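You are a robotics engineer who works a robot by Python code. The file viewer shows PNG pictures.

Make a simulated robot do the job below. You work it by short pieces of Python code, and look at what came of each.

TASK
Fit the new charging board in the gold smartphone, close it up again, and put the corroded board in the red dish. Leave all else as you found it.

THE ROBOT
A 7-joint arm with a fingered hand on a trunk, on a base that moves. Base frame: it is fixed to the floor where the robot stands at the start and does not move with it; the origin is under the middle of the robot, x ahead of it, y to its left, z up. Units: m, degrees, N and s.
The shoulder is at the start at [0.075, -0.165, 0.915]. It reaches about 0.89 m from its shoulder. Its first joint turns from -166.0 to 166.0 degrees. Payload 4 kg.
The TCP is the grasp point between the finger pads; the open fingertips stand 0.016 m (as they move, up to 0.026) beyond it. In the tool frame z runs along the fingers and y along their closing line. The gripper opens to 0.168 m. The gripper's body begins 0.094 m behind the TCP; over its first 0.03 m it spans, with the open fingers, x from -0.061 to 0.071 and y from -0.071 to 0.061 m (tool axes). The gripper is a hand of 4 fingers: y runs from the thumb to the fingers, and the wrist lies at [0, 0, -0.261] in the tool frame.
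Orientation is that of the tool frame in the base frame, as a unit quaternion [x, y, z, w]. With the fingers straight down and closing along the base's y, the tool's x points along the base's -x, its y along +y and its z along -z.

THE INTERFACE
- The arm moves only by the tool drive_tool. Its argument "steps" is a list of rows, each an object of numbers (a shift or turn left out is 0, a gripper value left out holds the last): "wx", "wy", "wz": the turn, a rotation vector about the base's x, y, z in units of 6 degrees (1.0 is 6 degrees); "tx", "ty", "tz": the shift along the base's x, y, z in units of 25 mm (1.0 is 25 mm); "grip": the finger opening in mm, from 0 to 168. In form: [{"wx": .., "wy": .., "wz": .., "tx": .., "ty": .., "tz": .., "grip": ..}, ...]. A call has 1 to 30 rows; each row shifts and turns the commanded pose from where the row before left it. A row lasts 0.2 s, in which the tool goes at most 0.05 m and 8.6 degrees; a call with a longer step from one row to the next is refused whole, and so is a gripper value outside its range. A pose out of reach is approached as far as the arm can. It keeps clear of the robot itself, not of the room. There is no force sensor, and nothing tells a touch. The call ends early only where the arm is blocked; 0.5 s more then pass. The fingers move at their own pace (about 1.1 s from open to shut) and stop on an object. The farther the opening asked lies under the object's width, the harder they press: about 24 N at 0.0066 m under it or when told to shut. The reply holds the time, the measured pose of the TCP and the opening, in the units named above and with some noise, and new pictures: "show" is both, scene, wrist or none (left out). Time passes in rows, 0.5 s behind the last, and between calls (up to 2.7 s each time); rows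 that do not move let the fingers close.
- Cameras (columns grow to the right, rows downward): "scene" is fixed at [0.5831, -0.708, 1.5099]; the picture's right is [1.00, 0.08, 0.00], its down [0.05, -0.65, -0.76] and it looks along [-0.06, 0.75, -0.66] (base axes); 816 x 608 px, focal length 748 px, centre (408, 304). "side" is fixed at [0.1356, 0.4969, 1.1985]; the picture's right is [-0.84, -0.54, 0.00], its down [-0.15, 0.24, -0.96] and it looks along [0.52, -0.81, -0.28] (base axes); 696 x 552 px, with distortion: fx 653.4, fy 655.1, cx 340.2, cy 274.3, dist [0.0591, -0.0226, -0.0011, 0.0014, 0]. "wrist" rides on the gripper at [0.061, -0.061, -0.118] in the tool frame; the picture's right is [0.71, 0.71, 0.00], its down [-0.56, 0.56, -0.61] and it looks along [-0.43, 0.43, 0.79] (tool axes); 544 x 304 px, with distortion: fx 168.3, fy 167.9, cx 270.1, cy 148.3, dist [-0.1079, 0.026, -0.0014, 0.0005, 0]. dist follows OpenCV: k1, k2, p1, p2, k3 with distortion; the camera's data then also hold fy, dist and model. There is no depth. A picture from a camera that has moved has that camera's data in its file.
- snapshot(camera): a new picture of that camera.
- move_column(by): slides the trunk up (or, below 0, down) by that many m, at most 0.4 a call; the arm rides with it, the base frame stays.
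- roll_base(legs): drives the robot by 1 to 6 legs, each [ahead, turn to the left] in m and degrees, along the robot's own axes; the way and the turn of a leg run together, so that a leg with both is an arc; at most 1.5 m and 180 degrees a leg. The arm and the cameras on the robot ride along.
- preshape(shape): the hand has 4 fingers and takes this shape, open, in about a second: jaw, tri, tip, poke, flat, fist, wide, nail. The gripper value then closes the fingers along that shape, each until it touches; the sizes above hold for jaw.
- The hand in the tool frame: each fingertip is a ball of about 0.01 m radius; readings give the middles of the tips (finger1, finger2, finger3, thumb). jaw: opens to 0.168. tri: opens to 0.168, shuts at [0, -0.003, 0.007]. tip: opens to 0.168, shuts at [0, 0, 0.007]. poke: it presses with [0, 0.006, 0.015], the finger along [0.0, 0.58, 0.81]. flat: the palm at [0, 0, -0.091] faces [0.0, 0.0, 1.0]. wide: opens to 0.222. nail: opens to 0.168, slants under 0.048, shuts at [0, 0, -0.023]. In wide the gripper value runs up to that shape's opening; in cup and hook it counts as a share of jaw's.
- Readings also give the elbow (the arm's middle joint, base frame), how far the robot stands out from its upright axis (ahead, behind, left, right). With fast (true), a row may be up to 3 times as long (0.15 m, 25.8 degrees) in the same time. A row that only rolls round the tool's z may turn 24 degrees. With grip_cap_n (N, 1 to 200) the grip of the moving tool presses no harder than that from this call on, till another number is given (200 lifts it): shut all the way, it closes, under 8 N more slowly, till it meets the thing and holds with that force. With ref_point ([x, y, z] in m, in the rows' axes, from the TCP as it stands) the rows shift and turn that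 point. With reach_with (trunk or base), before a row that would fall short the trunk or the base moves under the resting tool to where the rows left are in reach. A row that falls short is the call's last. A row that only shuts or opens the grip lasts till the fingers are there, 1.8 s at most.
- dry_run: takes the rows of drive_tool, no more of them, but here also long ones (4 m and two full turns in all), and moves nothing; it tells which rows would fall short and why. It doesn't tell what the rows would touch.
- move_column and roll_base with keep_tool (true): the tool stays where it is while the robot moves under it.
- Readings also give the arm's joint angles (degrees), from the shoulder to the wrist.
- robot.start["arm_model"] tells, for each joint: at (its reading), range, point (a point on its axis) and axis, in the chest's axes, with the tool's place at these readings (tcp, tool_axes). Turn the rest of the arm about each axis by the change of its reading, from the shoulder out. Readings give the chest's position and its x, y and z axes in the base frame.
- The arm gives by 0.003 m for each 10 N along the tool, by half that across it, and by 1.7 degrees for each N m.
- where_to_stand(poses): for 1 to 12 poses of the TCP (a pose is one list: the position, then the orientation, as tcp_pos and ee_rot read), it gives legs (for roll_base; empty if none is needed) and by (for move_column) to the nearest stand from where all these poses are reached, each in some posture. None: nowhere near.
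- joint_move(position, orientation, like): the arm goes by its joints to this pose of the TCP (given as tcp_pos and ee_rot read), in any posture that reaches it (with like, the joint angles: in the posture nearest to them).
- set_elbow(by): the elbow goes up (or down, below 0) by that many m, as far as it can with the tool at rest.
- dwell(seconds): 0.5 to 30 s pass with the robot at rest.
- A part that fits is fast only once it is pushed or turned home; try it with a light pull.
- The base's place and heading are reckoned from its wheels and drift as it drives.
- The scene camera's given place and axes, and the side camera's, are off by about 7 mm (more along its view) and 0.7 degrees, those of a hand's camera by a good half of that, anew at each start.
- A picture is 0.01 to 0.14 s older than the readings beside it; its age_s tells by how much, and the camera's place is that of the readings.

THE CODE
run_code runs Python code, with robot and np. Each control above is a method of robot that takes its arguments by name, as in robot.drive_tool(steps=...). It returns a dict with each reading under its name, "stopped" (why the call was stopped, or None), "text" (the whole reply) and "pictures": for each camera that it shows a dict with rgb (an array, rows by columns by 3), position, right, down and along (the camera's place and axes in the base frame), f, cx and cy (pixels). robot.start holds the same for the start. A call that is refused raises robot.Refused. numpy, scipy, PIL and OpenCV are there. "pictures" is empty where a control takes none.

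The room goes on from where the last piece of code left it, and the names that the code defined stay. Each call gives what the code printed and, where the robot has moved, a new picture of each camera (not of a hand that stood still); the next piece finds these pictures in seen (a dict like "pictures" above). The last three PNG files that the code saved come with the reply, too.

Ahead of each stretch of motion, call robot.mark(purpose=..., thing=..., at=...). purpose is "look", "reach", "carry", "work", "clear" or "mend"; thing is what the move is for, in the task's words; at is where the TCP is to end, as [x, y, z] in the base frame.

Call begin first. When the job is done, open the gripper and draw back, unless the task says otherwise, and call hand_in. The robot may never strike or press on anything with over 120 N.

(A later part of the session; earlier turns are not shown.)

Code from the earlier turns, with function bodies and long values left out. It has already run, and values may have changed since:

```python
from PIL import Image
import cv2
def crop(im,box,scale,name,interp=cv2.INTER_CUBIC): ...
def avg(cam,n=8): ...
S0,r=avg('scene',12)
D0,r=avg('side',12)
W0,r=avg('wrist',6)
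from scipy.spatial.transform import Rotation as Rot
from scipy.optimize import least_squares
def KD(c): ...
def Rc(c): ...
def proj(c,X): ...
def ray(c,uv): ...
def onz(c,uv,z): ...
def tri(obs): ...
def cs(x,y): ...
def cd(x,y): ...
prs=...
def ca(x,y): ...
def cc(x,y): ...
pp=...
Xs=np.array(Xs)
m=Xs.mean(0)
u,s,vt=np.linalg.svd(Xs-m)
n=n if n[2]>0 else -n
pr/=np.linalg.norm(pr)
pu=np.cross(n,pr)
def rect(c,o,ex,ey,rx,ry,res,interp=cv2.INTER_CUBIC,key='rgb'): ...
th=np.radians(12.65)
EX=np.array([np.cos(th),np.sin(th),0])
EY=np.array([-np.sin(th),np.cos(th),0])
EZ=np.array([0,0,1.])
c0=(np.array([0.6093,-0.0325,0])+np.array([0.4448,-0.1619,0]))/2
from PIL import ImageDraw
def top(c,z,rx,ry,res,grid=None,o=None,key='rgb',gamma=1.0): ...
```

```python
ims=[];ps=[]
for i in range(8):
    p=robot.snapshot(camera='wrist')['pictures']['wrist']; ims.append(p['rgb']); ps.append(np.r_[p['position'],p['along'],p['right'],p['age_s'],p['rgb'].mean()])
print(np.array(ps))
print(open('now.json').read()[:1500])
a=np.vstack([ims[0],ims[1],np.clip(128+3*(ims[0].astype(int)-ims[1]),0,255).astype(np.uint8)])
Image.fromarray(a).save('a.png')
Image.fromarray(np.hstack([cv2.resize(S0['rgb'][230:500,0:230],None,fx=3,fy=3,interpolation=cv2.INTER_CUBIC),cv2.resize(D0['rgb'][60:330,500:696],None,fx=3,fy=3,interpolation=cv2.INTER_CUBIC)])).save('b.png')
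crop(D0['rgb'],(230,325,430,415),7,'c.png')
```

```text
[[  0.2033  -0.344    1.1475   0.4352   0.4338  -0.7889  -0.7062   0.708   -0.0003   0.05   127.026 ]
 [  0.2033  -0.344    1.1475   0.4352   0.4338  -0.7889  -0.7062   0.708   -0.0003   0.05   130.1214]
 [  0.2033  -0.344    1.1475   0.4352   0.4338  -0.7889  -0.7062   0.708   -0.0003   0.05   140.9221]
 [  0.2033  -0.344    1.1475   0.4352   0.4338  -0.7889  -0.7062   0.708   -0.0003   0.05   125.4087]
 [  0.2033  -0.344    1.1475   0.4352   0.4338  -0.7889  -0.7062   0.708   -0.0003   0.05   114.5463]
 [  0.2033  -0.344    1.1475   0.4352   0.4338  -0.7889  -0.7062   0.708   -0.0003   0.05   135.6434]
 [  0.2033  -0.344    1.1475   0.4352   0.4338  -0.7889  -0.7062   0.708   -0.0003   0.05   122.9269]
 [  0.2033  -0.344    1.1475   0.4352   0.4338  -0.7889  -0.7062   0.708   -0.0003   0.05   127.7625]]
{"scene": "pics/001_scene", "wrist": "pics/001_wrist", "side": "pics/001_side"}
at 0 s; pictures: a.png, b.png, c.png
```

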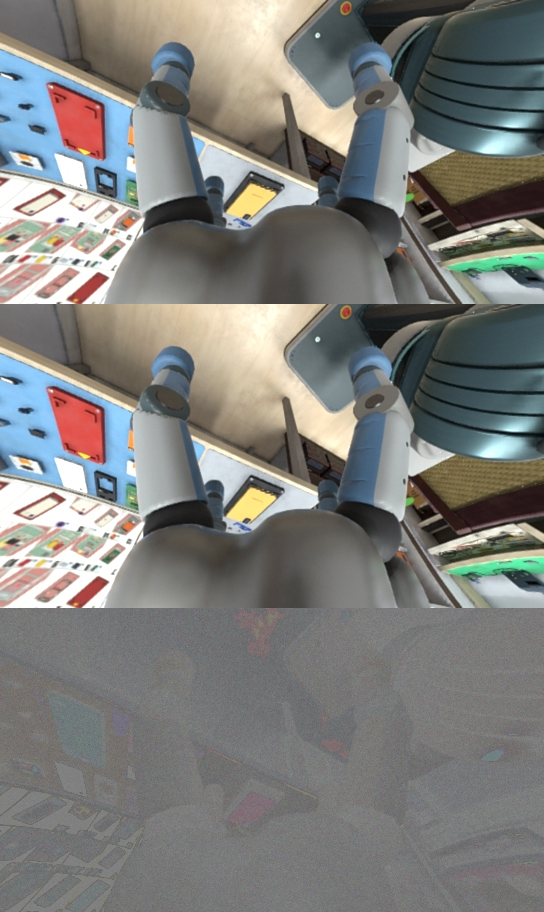

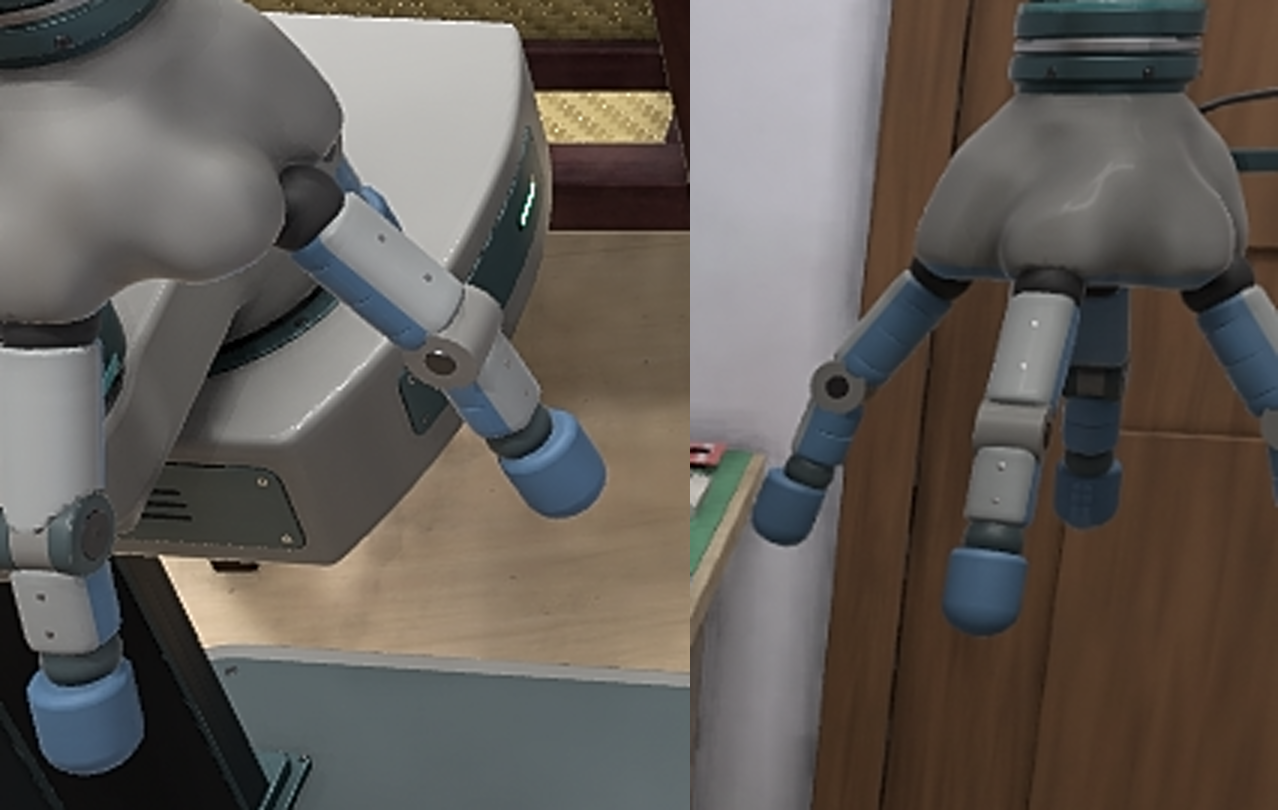

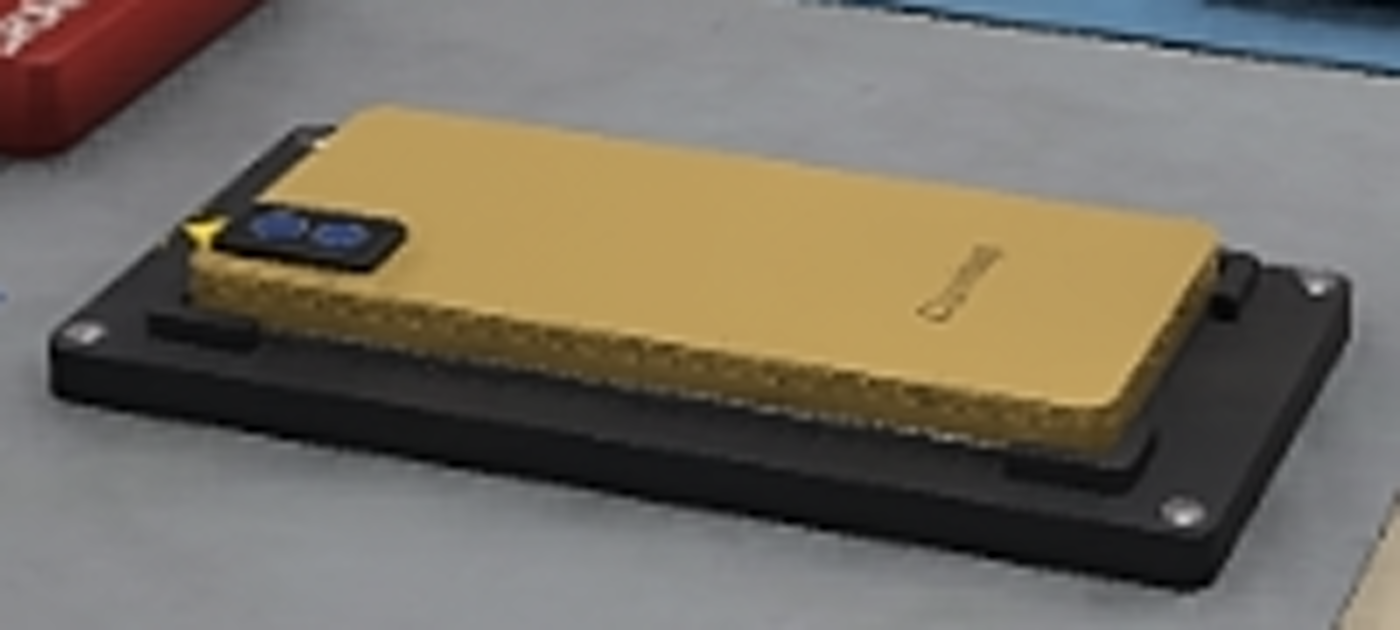

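```python
R0=Rot.from_quat([0,1,0,0])
def Ryaw(psi): return Rot.from_euler('z',psi,degrees=True)*R0
def W(u,v,z): return np.array([c0[0],c0[1],0])+u*EX+v*EY+z*EZ
def UV(X):
    X=np.asarray(X,float); d=X-np.array([c0[0],c0[1],0]); return np.stack([d@EX,d@EY,d[...,2]],-1)
class St: pass
st=St(); st.p=np.array(robot.start['tcp_pos'],float); st.R=R0; st.g=168.; st.last=robot.start
LOG=[]
def rows_for(wps,vmax=0.035,wmax=7.5,ease=True,p0=None,Rs=None,g0=None,nmin=1,blend=0.0):
    # wps: list of (pos, Rot or None, grip or None); one smooth speed profile over the whole polyline
    p=[st.p if p0 is None else p0]; R=[st.R if Rs is None else Rs]; g=[st.g if g0 is None else g0]
    for w in wps:
        p.append(np.array(w[0],float)); R.append(w[1] if len(w)>1 and w[1] is not None else R[-1]); g.append(w[2] if len(w)>2 and w[2] is not None else g[-1])
    L=[max(np.linalg.norm(p[i+1]-p[i])/vmax,np.degrees((R[i+1]*R[i].inv()).magnitude())/wmax,1e-6) for i in range(len(wps))]
    C=np.r_[0,np.cumsum(L)]; T=C[-1]
    if ease and T>1:
        n=int(np.ceil(T))+2; w=np.ones(n); 
        w[0]=0.4; w[-1]=0.25
        if n>3: w[1]=0.8; w[-2]=0.6
    else:
        n=max(int(np.ceil(T)),1); w=np.ones(n)
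    if n<nmin: n=nmin; w=np.ones(n)
    s=np.cumsum(w)/w.sum()*T
    rows=[]; pp,RR=p[0],R[0]
    for x in s:
        i=min(max(np.searchsorted(C,x-1e-12)-1,0),len(L)-1); a=min((x-C[i])/L[i],1)
        q=p[i]+a*(p[i+1]-p[i]); Q=Rot.from_rotvec(a*(R[i+1]*R[i].inv()).as_rotvec())*R[i]; gg=g[i]+a*(g[i+1]-g[i])
        d=(q-pp)/0.025; wv=np.degrees((Q*RR.inv()).as_rotvec())/6
        row=dict(tx=d[0],ty=d[1],tz=d[2],wx=wv[0],wy=wv[1],wz=wv[2])
        if max(g)!=min(g): row['grip']=gg
        rows.append({k:float(v) for k,v in row.items()}); pp,RR=q,Q
    return rows,p[-1],R[-1],g[-1]
def report(r,tag=''):
    st.last=r; LOG.append((tag,st.p.copy(),st.R,st.g,{k:v for k,v in r.items() if k!='pictures'}))
    p=np.array(r['tcp_pos']); Rm=Rot.from_quat(r['ee_rot'])
    print(tag,'t',r['t'],'stop',r['stopped'],'uvz',np.round(UV(p)*1000,1),'err',np.round((UV(p)-UV(st.p))*1000,2),'rot',np.round(np.degrees((Rm*st.R.inv()).as_rotvec()),2),'open',r['opening'])
    print('   tips',np.round(np.array(r['fingertips'])*1000,1).tolist())
def drive(rows,p,R,g,tag='',**kw):
    r=robot.drive_tool(steps=rows,**kw); st.p,st.R,st.g=p,R,g; report(r,tag); return r
def go(wps,tag='',kw={},**k):
    return drive(*rows_for(wps,**k),tag=tag,**kw)
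YC=12.65-45
rows,*_=rows_for([(W(0,0,0.96),Ryaw(YC),150)])
print(len(rows)); print(robot.dry_run(steps=rows)['text'])
for pos,yaw in [(W(-.07,0,.87),12.65-90),(W(-.07,0,.87),12.65+90),(W(.15,.05,.86),-90),(W(.19,-.08,.88),12.65-90),(W(0,.12,.87),12.65)]:
    rows,*_=rows_for([(pos,Ryaw(yaw))]); print(yaw,robot.dry_run(steps=rows)['text'][:300])
# the wooden post behind the table
for uv in [(430,270),(487,268),(432,10),(502,10)]: print([np.round(onz(S0,np.array(uv,float),z),3) for z in (0.6,0.87,1.2)])
for uv in [(0,0),(50,150),(95,550)]: print(ray(D0,np.array(uv,float)))
```

```text
12
every row is in reach
fingertips at the last pose, as now bent (base frame): [[0.449, -0.048, 0.953], [0.577, -0.02, 0.953], [0.606, -0.148, 0.953], [0.478, -0.177, 0.953]]
-77.35 every row is in reach
fingertips at the last pose, as now bent (base frame): [[0.439, -0.022, 0.863], [0.55, -0.093, 0.863], [0.479, -0.204, 0.863], [0.368, -0.133, 0.863]]
102.65 would fall short: row 13, 14, 15, 16 (row 13: joint 7 at its end (1 is at the shoulder); short by 0.006 m and 2.0 degrees; another posture of the arm reaches the last pose; with reach_with the robot looks for a place from which the rows are in reach)
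fingertips at the last pose, as now bent (base fr
-90 every row is in reach
fingertips at the last pose, as now bent (base frame): [[0.662, 0.076, 0.852], [0.755, -0.017, 0.852], [0.662, -0.11, 0.852], [0.569, -0.017, 0.852]]
-77.35 every row is in reach
fingertips at the last pose, as now bent (base frame): [[0.71, -0.043, 0.872], [0.821, -0.114, 0.872], [0.75, -0.225, 0.872], [0.639, -0.154, 0.872]]
12.65 every row is in reach
fingertips at the last pose, as now bent (base frame): [[0.41, -0.001, 0.863], [0.48, 0.11, 0.863], [0.592, 0.04, 0.863], [0.521, -0.071, 0.863]]
[array([0.537, 0.442, 0.6  ]), array([0.551, 0.101, 0.87 ]), array([ 0.568, -0.316,  1.2  ])]
[array([0.649, 0.457, 0.6  ]), array([0.629, 0.111, 0.87 ]), array([ 0.605, -0.311,  1.2  ])]
[array([0.466, 1.862, 0.6  ]), array([0.501, 1.099, 0.87 ]), array([0.543, 0.167, 1.2  ])]
[array([0.703, 1.88 , 0.6  ]), array([0.667, 1.112, 0.87 ]), array([0.624, 0.173, 1.2  ])]
[ 0.8431 -0.5292  0.0957]
[ 0.825  -0.558  -0.0895]
[ 0.6692 -0.4487 -0.5923]
at 0 s; pictures: scene, wrist, side
```

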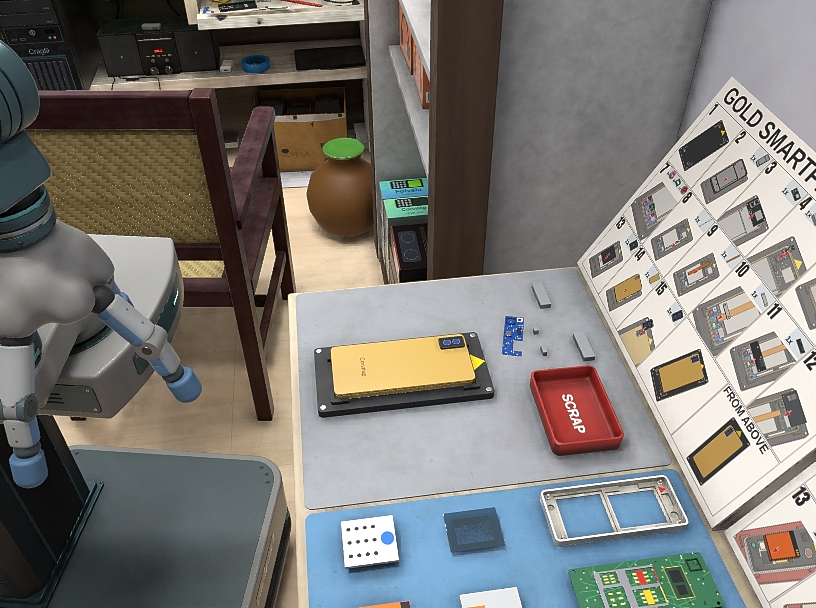

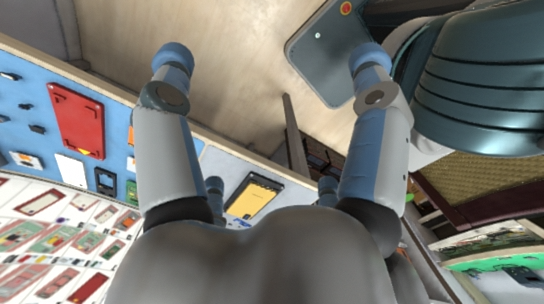

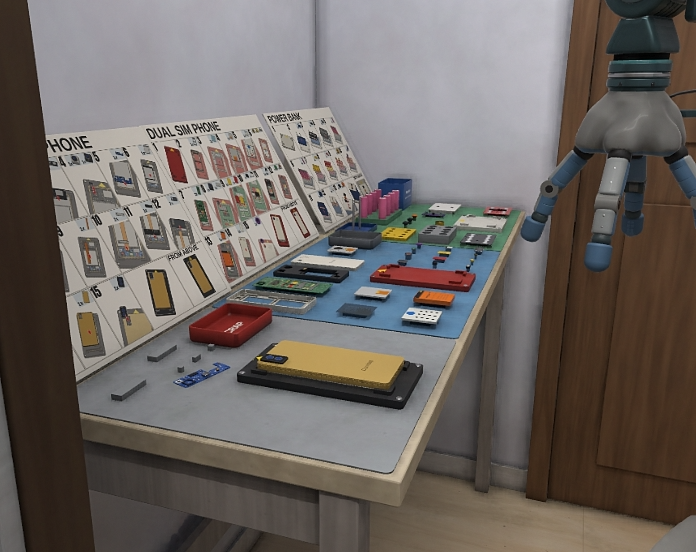

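```python
VIEWS={}
def grab(name,n=6,cams=('scene','side','wrist')):
    v={'r':{k:x for k,x in st.last.items() if k!='pictures'},'cmd':(st.p.copy(),st.R,st.g)}
    for c in cams:
        q,_=avg(c,n if c=='wrist' else max(2,n//2)); v[c]=q
    VIEWS[name]=v; return v
VIEWS['start']={'r':{k:x for k,x in robot.start.items() if k!='pictures'},'cmd':(st.p.copy(),st.R,st.g),'scene':S0,'side':D0,'wrist':W0}
robot.mark(purpose='reach',thing='back cover of the gold smartphone',at=W(0,0,0.895).tolist())
r=go([(W(-0.06,-0.03,0.955),Ryaw(YC+5),150)],'appr1')
v=grab('appr1')
print(r['text'])
crop(v['wrist']['rgb'],(100,20,440,230),4,'a.png')
```

```text
appr1 t 2.5 stop None uvz [-59.4 -29.2 955. ] err [0.61 0.8  0.  ] rot [-0.2   0.17  0.06] open 0.1517
   tips [[83.8, 0.2, 6.9], [0.7, 84.4, 6.7], [-85.2, -0.3, 7.6], [0.3, -85.2, 7.7]]
t: 2.5
tcp_pos: [0.4755, -0.1387, 0.955]
ee_rot: [0.236, 0.972, -0.002, -0.001]
opening: 0.1517
shape: jaw
fingertips: [[0.0838, 0.0002, 0.0069], [0.0007, 0.0844, 0.0067], [-0.0852, -0.0003, 0.0076], [0.0003, -0.0852, 0.0077]]
joint angles: [27.4, -14.4, -9.8, 115.8, 0.8, 74.1, -76.6]
elbow: [0.1975, -0.0737, 1.2608]
joints allow a turn about the tool's z of: [270.0, -100.0]
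trunk travel left (down, up): [-0.479, 0.111]
robot x, y, heading: [0.0033, 0.0022, 0.0]
stands out: [0.565, 0.255, 0.267, 0.267]
chest position: [0.0002, -0.0002, 0.9958]
chest axes: [[1.0, 0.0, 0.0], [0.0, 1.0, 0.0], [0.0, 0.0, 1.0]]
at 2 s; pictures: scene, wrist, side, a.png
```

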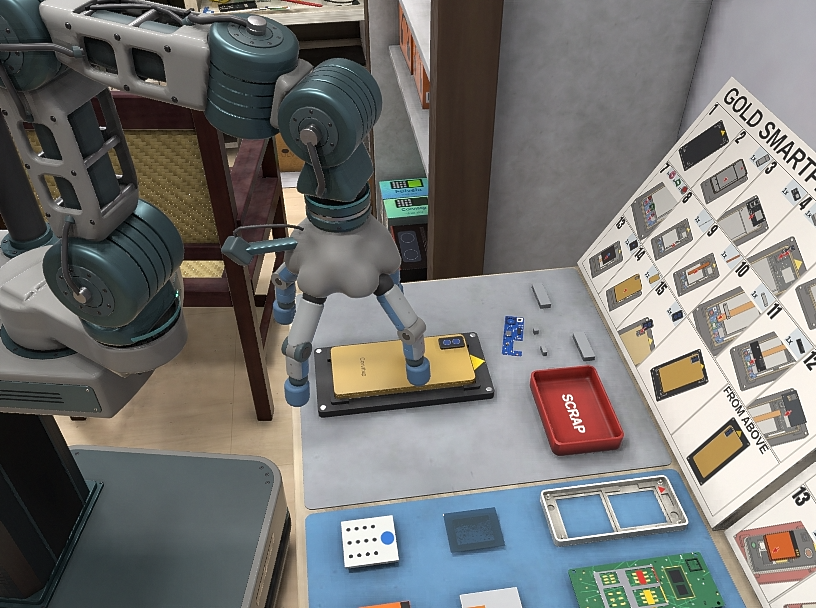

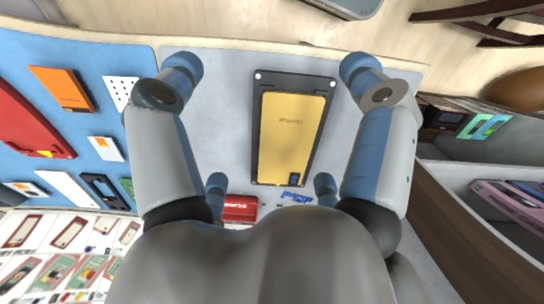

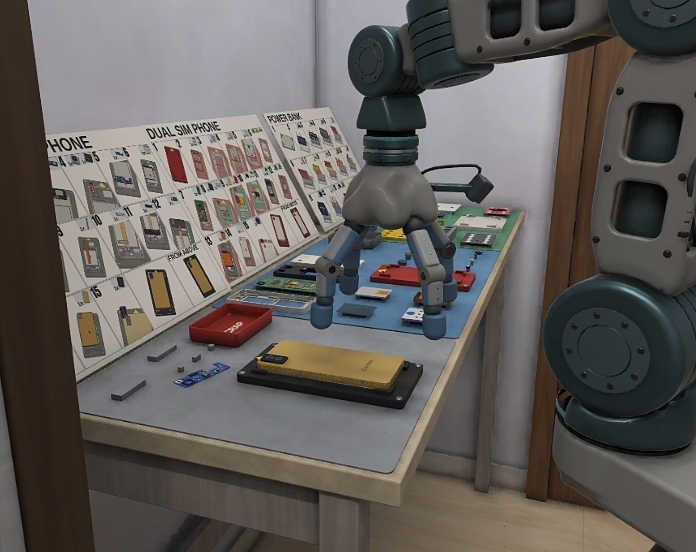

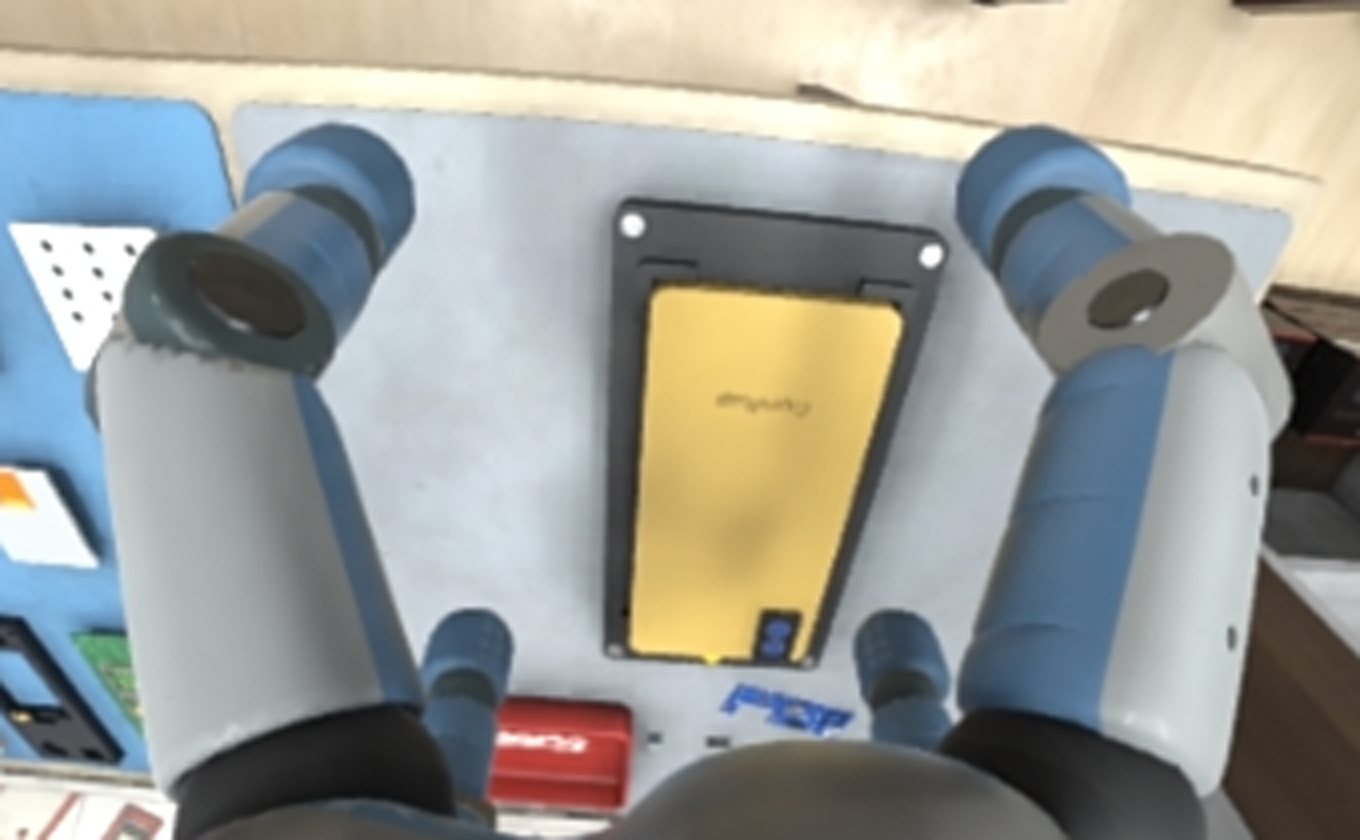

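```python
r=go([(W(0,0,0.922),Ryaw(YC),136)],'appr2')
v=grab('appr2')
crop(v['wrist']['rgb'],(100,0,440,230),4,'a.png')
```

```text
appr2 t 4.0 stop None uvz [ -1.6  -1.3 921. ] err [-1.57 -1.29 -1.  ] rot [-0.28 -0.16  0.08] open 0.1369
   tips [[77.4, -0.5, 6.4], [-0.4, 77.4, 7.1], [-77.3, -0.3, 7.1], [0.2, -78.4, 6.8]]
at 4 s; pictures: scene, wrist, side, a.png
```

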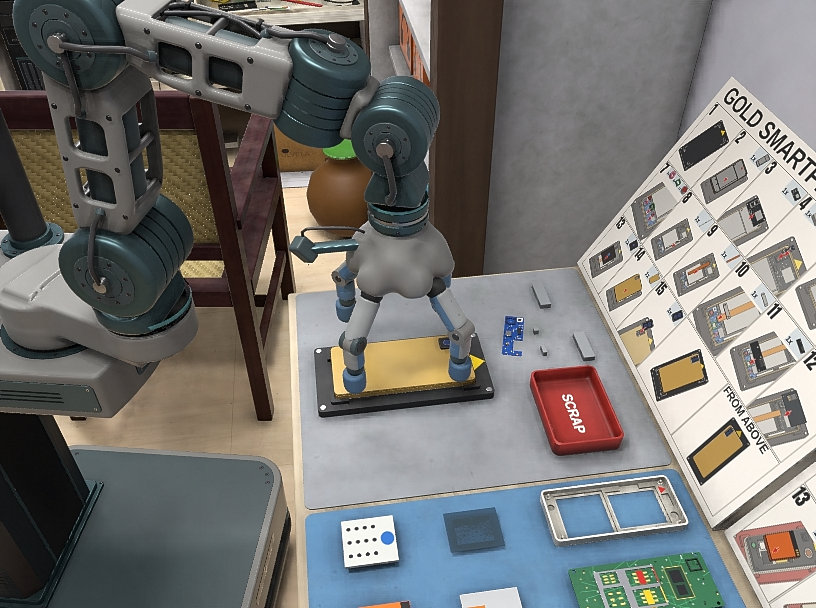

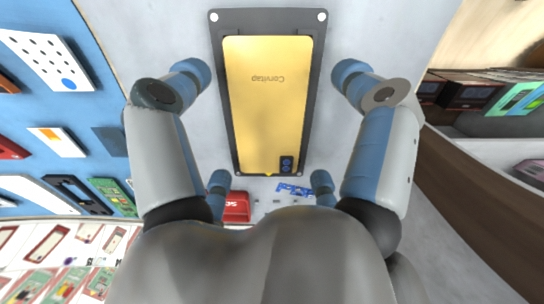

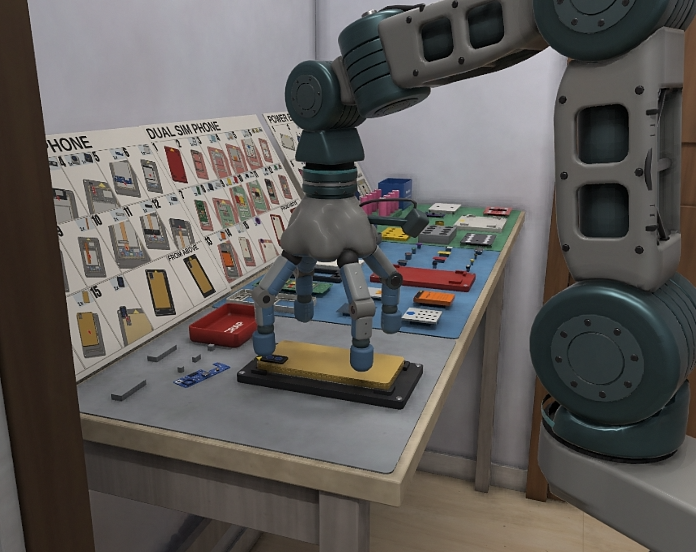

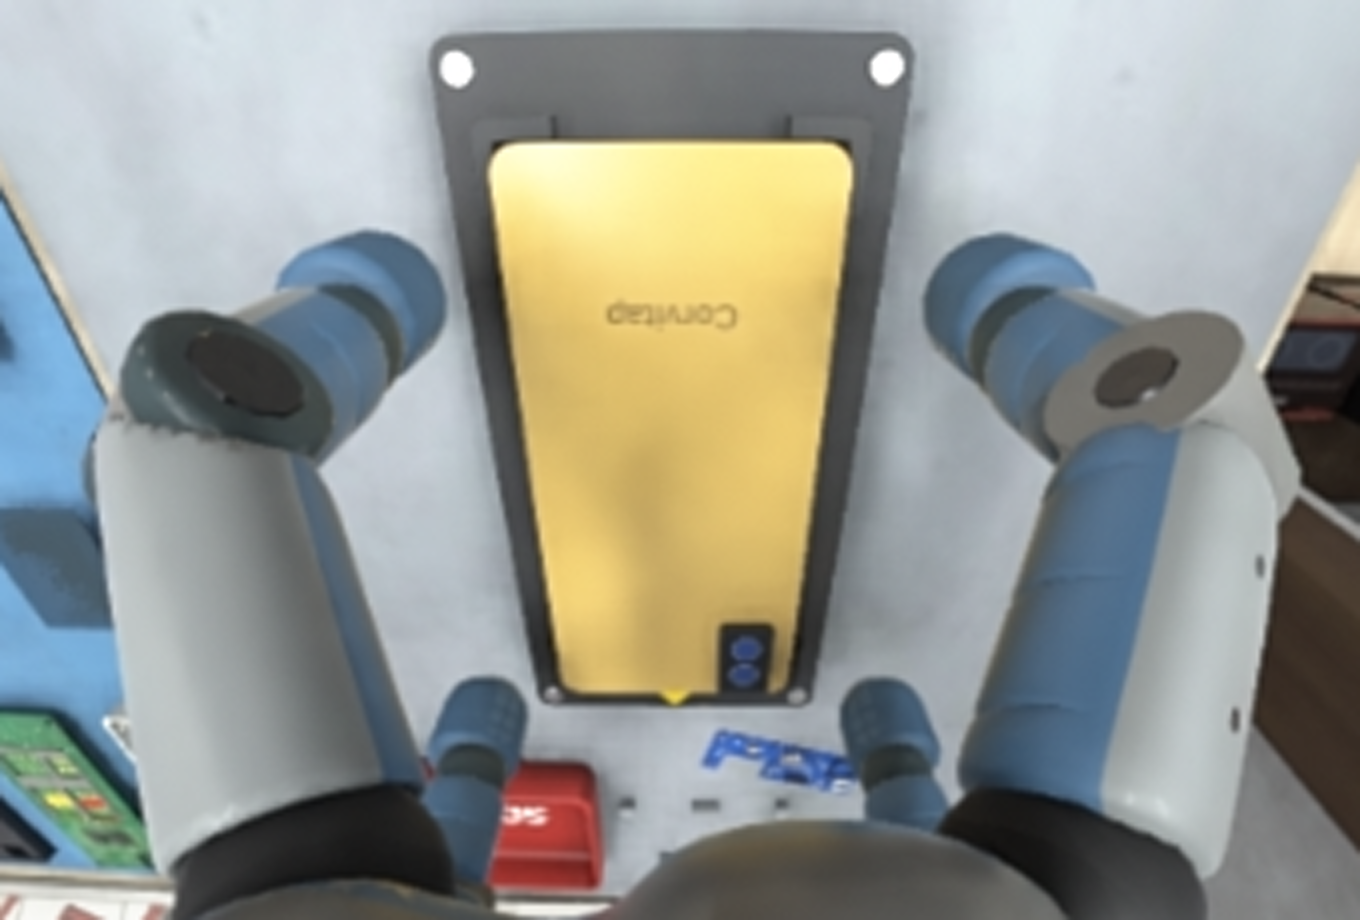

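```python
AM=robot.start['arm_model']
def fk(r):
    q=np.array(r['joint angles'])-np.array(AM['at']); R=np.eye(3); t=np.zeros(3)
    for i in range(7):
        a=np.array(AM['axis'][i]); p=np.array(AM['point'][i]); Ri=Rot.from_rotvec(a/np.linalg.norm(a)*np.radians(q[i])).as_matrix()
        t=t+R@(p-Ri@p); R=R@Ri
    return R@np.array(AM['tcp'])+t+np.array(r['chest position']), R@np.array(AM['tool_axes']).T
def camtool(c,r):
    Rm=Rot.from_quat(r['ee_rot']).as_matrix()
    return Rm.T@(c['position']-np.array(r['tcp_pos'])), Rc(c)@Rm
for k,v in VIEWS.items():
    a,b=camtool(v['wrist'],v['r']); print(k,a,b.ravel(), UV(fk(v['r'])[0])*1000)
for i in range(5):
    r=robot.dwell(seconds=0.5); p=robot.snapshot(camera='wrist')['pictures']['wrist']
    print(UV(r['tcp_pos'])*1000,r['ee_rot'],r['joint angles'],r['chest position'],UV(fk(r)[0])*1000,UV(p['position'])*1000,p['along'],r['opening'])
```

```text
start [ 0.0597 -0.0616 -0.1192] [ 0.7062  0.708   0.0003 -0.5584  0.5573 -0.6145 -0.4352  0.4338  0.7889] [-296.628  -124.6743 1028.4484]
appr1 [ 0.0615 -0.0629 -0.1195] [ 0.7071  0.7071 -0.0003 -0.5586  0.5582 -0.6135 -0.4336  0.434   0.7897] [-59.7362 -30.956  955.2365]
appr2 [ 0.0606 -0.0615 -0.1193] [ 0.7075  0.7067 -0.001  -0.5579  0.5577 -0.6145 -0.4337  0.4353  0.7889] [ -1.049   -0.809  922.1513]
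[ -1.1798  -1.375  920.7   ] [0.278, 0.961, -0.002, 0.002] [20.6, -13.5, -0.3, 112.7, 0.4, 67.5, -65.2] [0.0002, -0.0002, 0.9958] [ -0.825   -1.1503 921.6041] [ -87.7895   -1.4087 1039.8   ] [ 0.602   0.1329 -0.7874] 0.1369
[ -1.1798  -1.375  920.7   ] [0.278, 0.961, -0.002, 0.002] [20.6, -13.5, -0.3, 112.7, 0.4, 67.5, -65.2] [0.0002, -0.0002, 0.9958] [ -0.825   -1.1503 921.6041] [ -87.8871   -1.3868 1039.8   ] [ 0.602   0.1329 -0.7874] 0.1369
[ -1.1798  -1.375  920.7   ] [0.278, 0.961, -0.002, 0.002] [20.6, -13.5, -0.3, 112.7, 0.4, 67.5, -65.2] [0.0002, -0.0002, 0.9958] [ -0.825   -1.1503 921.6041] [ -87.8871   -1.3868 1039.8   ] [ 0.602   0.1329 -0.7874] 0.1369
[ -1.1798  -1.375  920.7   ] [0.278, 0.961, -0.002, 0.002] [20.6, -13.5, -0.3, 112.7, 0.4, 67.5, -65.2] [0.0002, -0.0002, 0.9958] [ -0.825   -1.1503 921.6041] [ -87.8871   -1.3868 1039.8   ] [ 0.6019  0.1329 -0.7874] 0.1369
[ -1.1798  -1.375  920.7   ] [0.278, 0.961, -0.002, 0.002] [20.6, -13.5, -0.3, 112.7, 0.4, 67.5, -65.2] [0.0002, -0.0002, 0.9958] [ -0.825   -1.1503 921.6041] [ -87.8871   -1.3868 1039.8   ] [ 0.6019  0.1329 -0.7874] 0.1369
at 7 s; pictures: scene, wrist, side
```

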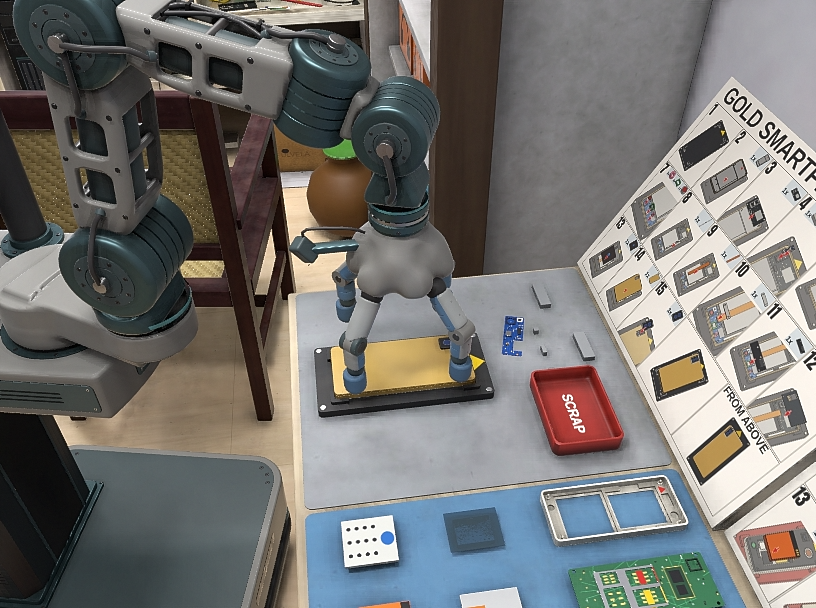

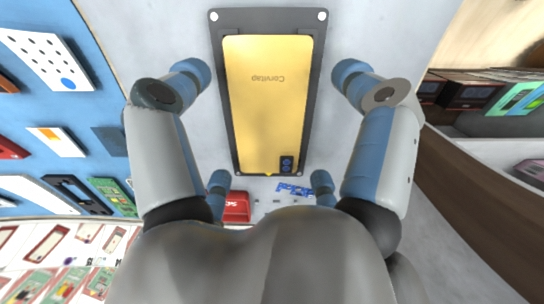

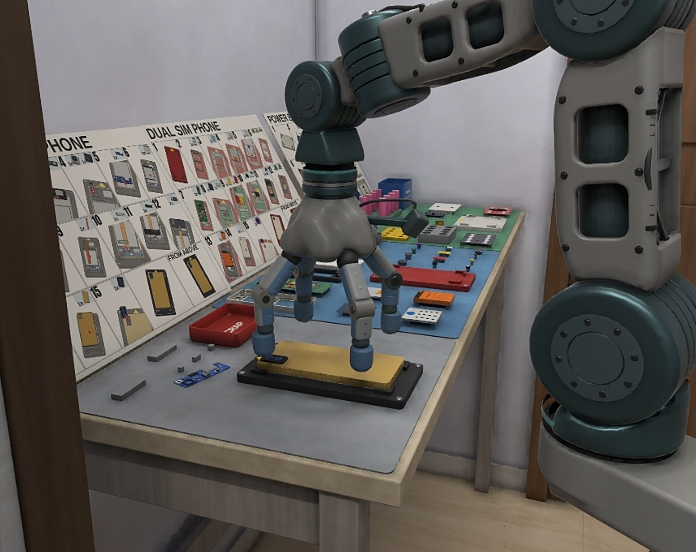

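```python
v=grab('appr2b'); st.last=r; v['r']={k:x for k,x in r.items() if k!='pictures'}
def blob(c,uv,rad,sign=1,chan=None,it=3,frac=0.35):
    im=c['f32']; g=im.mean(2) if chan is None else im@np.array(chan,float)
    g=sign*g; uv=np.array(uv,float)
    for _ in range(it):
        x0,y0=int(round(uv[0])),int(round(uv[1])); R=int(np.ceil(rad))+1
        ys,xs=np.mgrid[y0-R:y0+R+1,x0-R:x0+R+1]; w=g[ys,xs]; d=np.hypot(xs-uv[0],ys-uv[1]); m=d<=rad
        lo=np.percentile(w[m],25); hi=w[m].max()
        ww=np.clip((w-lo)/(hi-lo)-frac*0.5,0,frac*1.5)*m
        uv=np.array([(ww*xs).sum(),(ww*ys).sum()])/ww.sum()
    return uv
PT={'s++':[0.6093,-0.0325,0.8769],'s-+':[0.4249,-0.0737,0.876],'s--':[0.4448,-0.1619,0.8758],'s+-':[0.6293,-0.1207,0.8765],'l1':[0.5893,-0.0594,0.8902],'l2':[0.5786,-0.0625,0.8906]}
print(tri([(S0,np.array([387.5,538.])),(D0,np.array([410.3,312.8]))]))
PT['bluedot']=tri([(S0,np.array([387.5,538.])),(D0,np.array([410.3,312.8]))])[0]
def sheet(items,name,R=10,s=8,ncol=8):
    T=[]
    for c,uv,lab in items:
        M=np.array([[1/s,0,uv[0]-R],[0,1/s,uv[1]-R]],float)
        t=cv2.warpAffine(c['rgb'],M,(2*R*s,2*R*s),flags=cv2.INTER_CUBIC|cv2.WARP_INVERSE_MAP).copy()
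        cv2.drawMarker(t,(R*s,R*s),(255,0,0),cv2.MARKER_CROSS,10,1); cv2.putText(t,lab,(2,12),0,0.4,(0,255,0),1); T.append(t)
    while len(T)%ncol: T.append(np.zeros_like(T[0]))
    Image.fromarray(np.vstack([np.hstack(T[i:i+ncol]) for i in range(0,len(T),ncol)])).save(name)
items=[]
for vn,cn in [('start','scene'),('start','side'),('start','wrist'),('appr1','wrist'),('appr2b','wrist')]:
    c=VIEWS[vn][cn]
    for k,X in PT.items(): items.append((c,proj(c,X),vn+cn[:2]+k))
sheet(items,'a.png',ncol=7)
```

```text
(array([ 0.5338, -0.3205,  0.8773]), [array([ 0.24, -0.09]), array([0.16, 0.04])])
at 7 s; pictures: a.png
```

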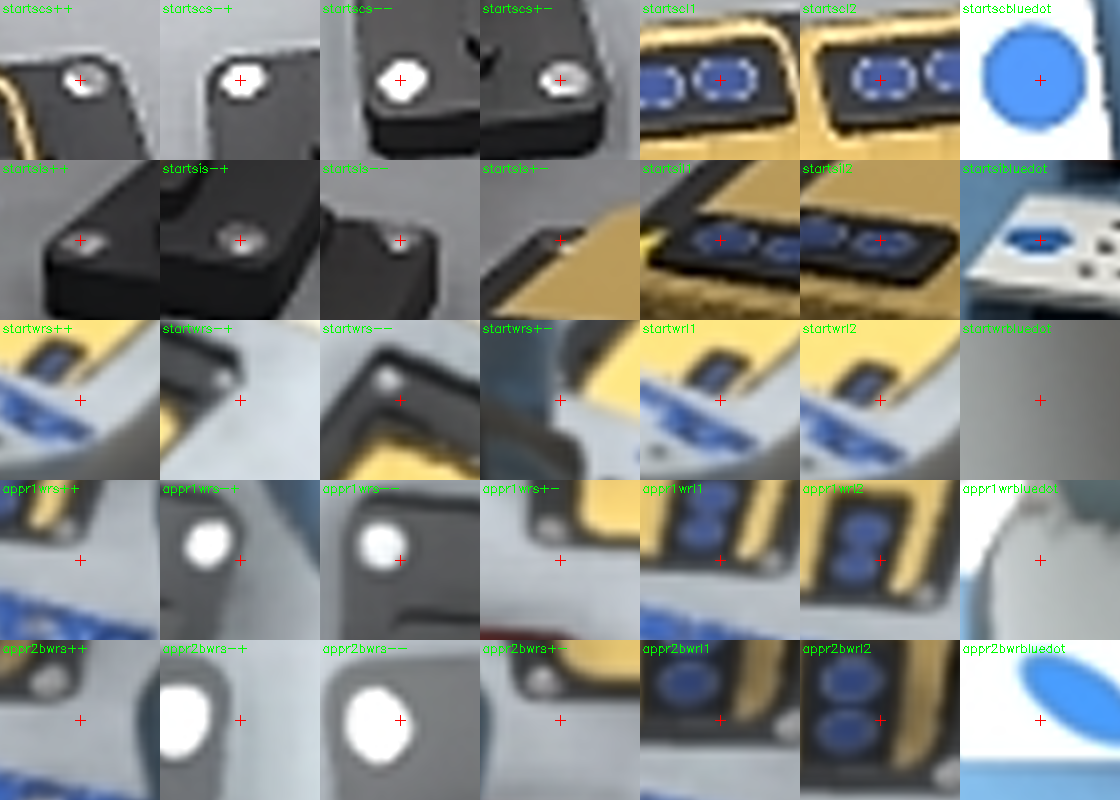

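```python
OBS=[]
BLUE=(-1,0,1)
def addobs(vn,cn,k,off=(0,0),rad=3.5,sign=1,chan=None,sig=0.25,refine=True,uv=None):
    c=VIEWS[vn][cn]; u0=proj(c,PT[k])+off if uv is None else np.array(uv,float)
    u1=blob(c,u0,rad,sign,chan) if refine else u0
    OBS.append((vn,cn,k,u1,sig))
for k in ['s++','s-+','s--','s+-']: addobs('start','scene',k,(0.3,0),4)
for k in ['l1','l2']: addobs('start','scene',k,(0.4,-0.2),refine=False,sig=.3)
for k in ['s++','s-+']: addobs('start','side',k,(0.2,0.2),3.2)
addobs('start','side','s--',(0.2,0.2),2.3,sig=.4)
for k in ['l1','l2']: addobs('start','side',k,(0.4,0.1),refine=False,sig=.3)
addobs('start','scene','bluedot',(-.7,-.3),8,chan=BLUE); addobs('start','side','bluedot',(-.1,0),5,chan=BLUE)
addobs('start','wrist','s-+',(-2,-2.6),refine=False,sig=.4);addobs('start','wrist','s--',(-1.6,-2.6),refine=False,sig=.3)
for k,o,rd in [('s++',(-1.75,-3.75),2.2),('s-+',(-4,-2),4.3),('s--',(-2.25,-1.9),4.3),('s+-',(-1.1,-4.1),2.2)]: addobs('appr1','wrist',k,o,rd)
addobs('appr1','wrist','l1',(-2.25,-3.75),refine=False,sig=.3);addobs('appr1','wrist','l2',(-2,-3.75),refine=False,sig=.3)
for k,o,rd in [('s++',(-3.9,-4.75),3),('s-+',(-7.5,.1),6),('s--',(-2.6,.75),6),('s+-',(-2.4,-4.9),2.7)]: addobs('appr2b','wrist',k,o,rd)
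addobs('appr2b','wrist','l1',(-4.4,-4.6),refine=False,sig=.25);addobs('appr2b','wrist','l2',(-3.75,-4.9),refine=False,sig=.25)
addobs('appr2b','wrist','bluedot',uv=(68.7,84),rad=11,chan=BLUE,sig=.4)
def corr(c,x):
    # x: rotvec (camera axes, rad), shift (camera axes, m)
    q=dict(c); R=Rc(c); q['position']=c['position']+R.T@x[3:6]; R2=Rot.from_rotvec(x[:3]).as_matrix().T@R
    q['right'],q['down'],q['along']=R2; return q
CAL={'scene':np.zeros(6),'side':np.zeros(6),'wrist':np.zeros(6)}
def cam(vn,cn): return corr(VIEWS[vn][cn],CAL[cn])
# the tool pose from the wrist camera's given pose
MT=np.mean([camtool(v['wrist'],v['r'])[0] for v in VIEWS.values()],0)
MR=Rot.from_matrix([camtool(v['wrist'],v['r'])[1] for v in VIEWS.values()]).mean().as_matrix()
print(MT,MR)
def toolpose(c):
    Rm=Rc(c).T@MR; return c['position']-Rm@MT,Rm
EXTRA=[]
def ba(verbose=True):
    keys=list(PT); x0=np.r_[CAL['scene'],CAL['side'],CAL['wrist'],np.array([PT[k] for k in keys]).ravel()]
    def f(x,lab=False):
        cal={'scene':x[:6],'side':x[6:12],'wrist':x[12:18]}; Pn=dict(zip(keys,x[18:].reshape(-1,3))); res=[]; cache={}
        def gc(vn,cn):
            if (vn,cn) not in cache: cache[vn,cn]=corr(VIEWS[vn][cn],cal[cn])
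            return cache[vn,cn]
        for vn,cn,k,uv,s in OBS:
            e=proj(gc(vn,cn),Pn[k])-uv; res+=list(e/s)
            if lab: print(vn,cn,k,np.round(e,2),end=' | ')
        for n,sc in [('scene',1),('side',1),('wrist',.55)]:
            res+=list(cal[n][:3]/np.radians(.5*sc))+list(cal[n][3:]/(np.array([.005,.005,.008])*sc))
        zs=[Pn[k][2] for k in ['s++','s-+','s--','s+-']]; res+=list((np.array(zs)-np.mean(zs))/0.0001)
        a=Pn['s++']-Pn['s-+']; b=Pn['s+-']-Pn['s--']; res+=list((a-b)[:2]/0.0001); res.append(a@(Pn['s++']-Pn['s+-'])/0.19/0.0001)
        for e in EXTRA: res+=list(e(gc,Pn))
        return np.array(res)
    s=least_squares(f,x0,x_scale=0.001,loss='soft_l1',f_scale=2); x=s.x
    CAL.update(scene=x[:6],side=x[6:12],wrist=x[12:18]); PT.update(dict(zip(keys,x[18:].reshape(-1,3))))
    sd=np.sqrt(np.diag(np.linalg.inv(s.jac.T@s.jac)))
    if verbose>1: f(x,True); print()
    if verbose:
        print('cost',s.cost,len(s.fun))
        for i,n in enumerate(CAL): print(n,np.degrees(CAL[n][:3]),CAL[n][3:]*1000,'sd',np.degrees(sd[6*i:6*i+3]),sd[6*i+3:6*i+6]*1000)
        for i,k in enumerate(keys[:8]): print(k,UV(PT[k])*1000,sd[18+3*i:21+3*i]*1000)
ba(2)
def tipsW(vn):
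    v=VIEWS[vn]; p,Rm=toolpose(v['wrist']); return p+np.array(v['r']['fingertips'])@Rm.T
def tipsheet(lst,name,R=22,s=5,ncol=6,rad=0.01):
    T=[]
    for vn,cn,i in lst:
        c=cam(vn,cn); X=tipsW(vn)[i]; uv=proj(c,X)
        M=np.array([[1/s,0,uv[0]-R],[0,1/s,uv[1]-R]],float)
        t=cv2.warpAffine(c['rgb'],M,(2*R*s,2*R*s),flags=cv2.INTER_CUBIC|cv2.WARP_INVERSE_MAP).copy()
        d=X-c['position']; d/=np.linalg.norm(d); a=np.cross(d,[1,0,0.3]); a/=np.linalg.norm(a); b=np.cross(d,a)
        an=np.linspace(0,2*np.pi,40); Q=(proj(c,X+rad*(np.cos(an)[:,None]*a+np.sin(an)[:,None]*b))-uv+R)*s
        for q in Q: cv2.circle(t,(int(round(q[0])),int(round(q[1]))),1,(255,0,0),-1)
        cv2.putText(t,'%s %s %d'%(vn,cn,i),(2,12),0,0.4,(0,255,0),1); T.append(t)
    while len(T)%ncol: T.append(np.zeros_like(T[0]))
    Image.fromarray(np.vstack([np.hstack(T[i:i+ncol]) for i in range(0,len(T),ncol)])).save(name)
tipsheet([('appr2b',cn,i) for cn in ('scene','side','wrist') for i in range(4)]+[('appr1',cn,i) for cn in ('scene','side') for i in range(4)]+[('start','scene',2),('start','scene',3),('start','side',1),('start','side',2)],'a.png')
```

```text
[ 0.0607 -0.0619 -0.1193] [[ 0.7071  0.7071 -0.0005]
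 [-0.5581  0.5576 -0.6144]
 [-0.4342  0.4347  0.789 ]]
start scene s++ [0.05 0.57] | start scene s-+ [0.08 0.12] | start scene s-- [-0.42 -0.14] | start scene s+- [-0.19 -0.04] | start scene l1 [ 0.26 -0.08] | start scene l2 [ 0.   -0.37] | start side s++ [-0.08 -0.02] | start side s-+ [-0.17 -0.08] | start side s-- [0.23 0.25] | start side l1 [ 0.2  -0.05] | start side l2 [0.08 0.24] | start scene bluedot [ 0.22 -0.03] | start side bluedot [-0.03 -0.12] | start wrist s-+ [1.14 0.35] | start wrist s-- [0.87 0.15] | appr1 wrist s++ [-0.45 -1.65] | appr1 wrist s-+ [-0.75  0.04] | appr1 wrist s-- [-0.82  0.2 ] | appr1 wrist s+- [-0.1  -0.25] | appr1 wrist l1 [-0.56 -0.03] | appr1 wrist l2 [-0.55 -0.11] | appr2b wrist s++ [0.78 0.36] | appr2b wrist s-+ [ 0.44 -0.08] | appr2b wrist s-- [-0.09  0.08] | appr2b wrist s+- [0.34 0.44] | appr2b wrist l1 [ 0.35 -0.1 ] | appr2b wrist l2 [0.01 0.08] | appr2b wrist bluedot [ 0.05 -1.38] | 
cost 56.58004506323064 81
scene [-1.0021 -0.3906  0.0624] [ 5.9791 -5.3623 11.5384] sd [0.2796 0.2118 0.1608] [3.3801 4.4539 3.7739]
side [ 0.1238  0.2721 -0.387 ] [-1.9239  5.1084 13.7557] sd [0.1882 0.1808 0.1361] [3.4626 3.6256 5.5473]
wrist [ 0.2413 -0.3771 -0.0752] [-1.372   2.2143 -0.9283] sd [0.1537 0.1774 0.1896] [2.2813 2.4093 2.9265]
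s++ [ 92.8008  38.2814 871.8849] [2.0624 2.4368 3.2301]
s-+ [-93.9995  38.3354 871.8394] [2.2776 2.324  3.2259]
s-- [-93.9704 -51.7748 871.823 ] [2.1227 2.0718 3.2258]
s+- [ 92.8069 -51.8598 871.8362] [1.9294 2.1528 3.2305]
l1 [ 67.7782  15.6242 884.8452] [2.0345 2.3385 3.236 ]
l2 [ 56.6367  15.5628 885.2045] [2.0382 2.3165 3.2356]
bluedot [ -42.0394 -222.7035  875.1489] [1.9136 1.8286 3.3008]
at 7 s; pictures: a.png
```

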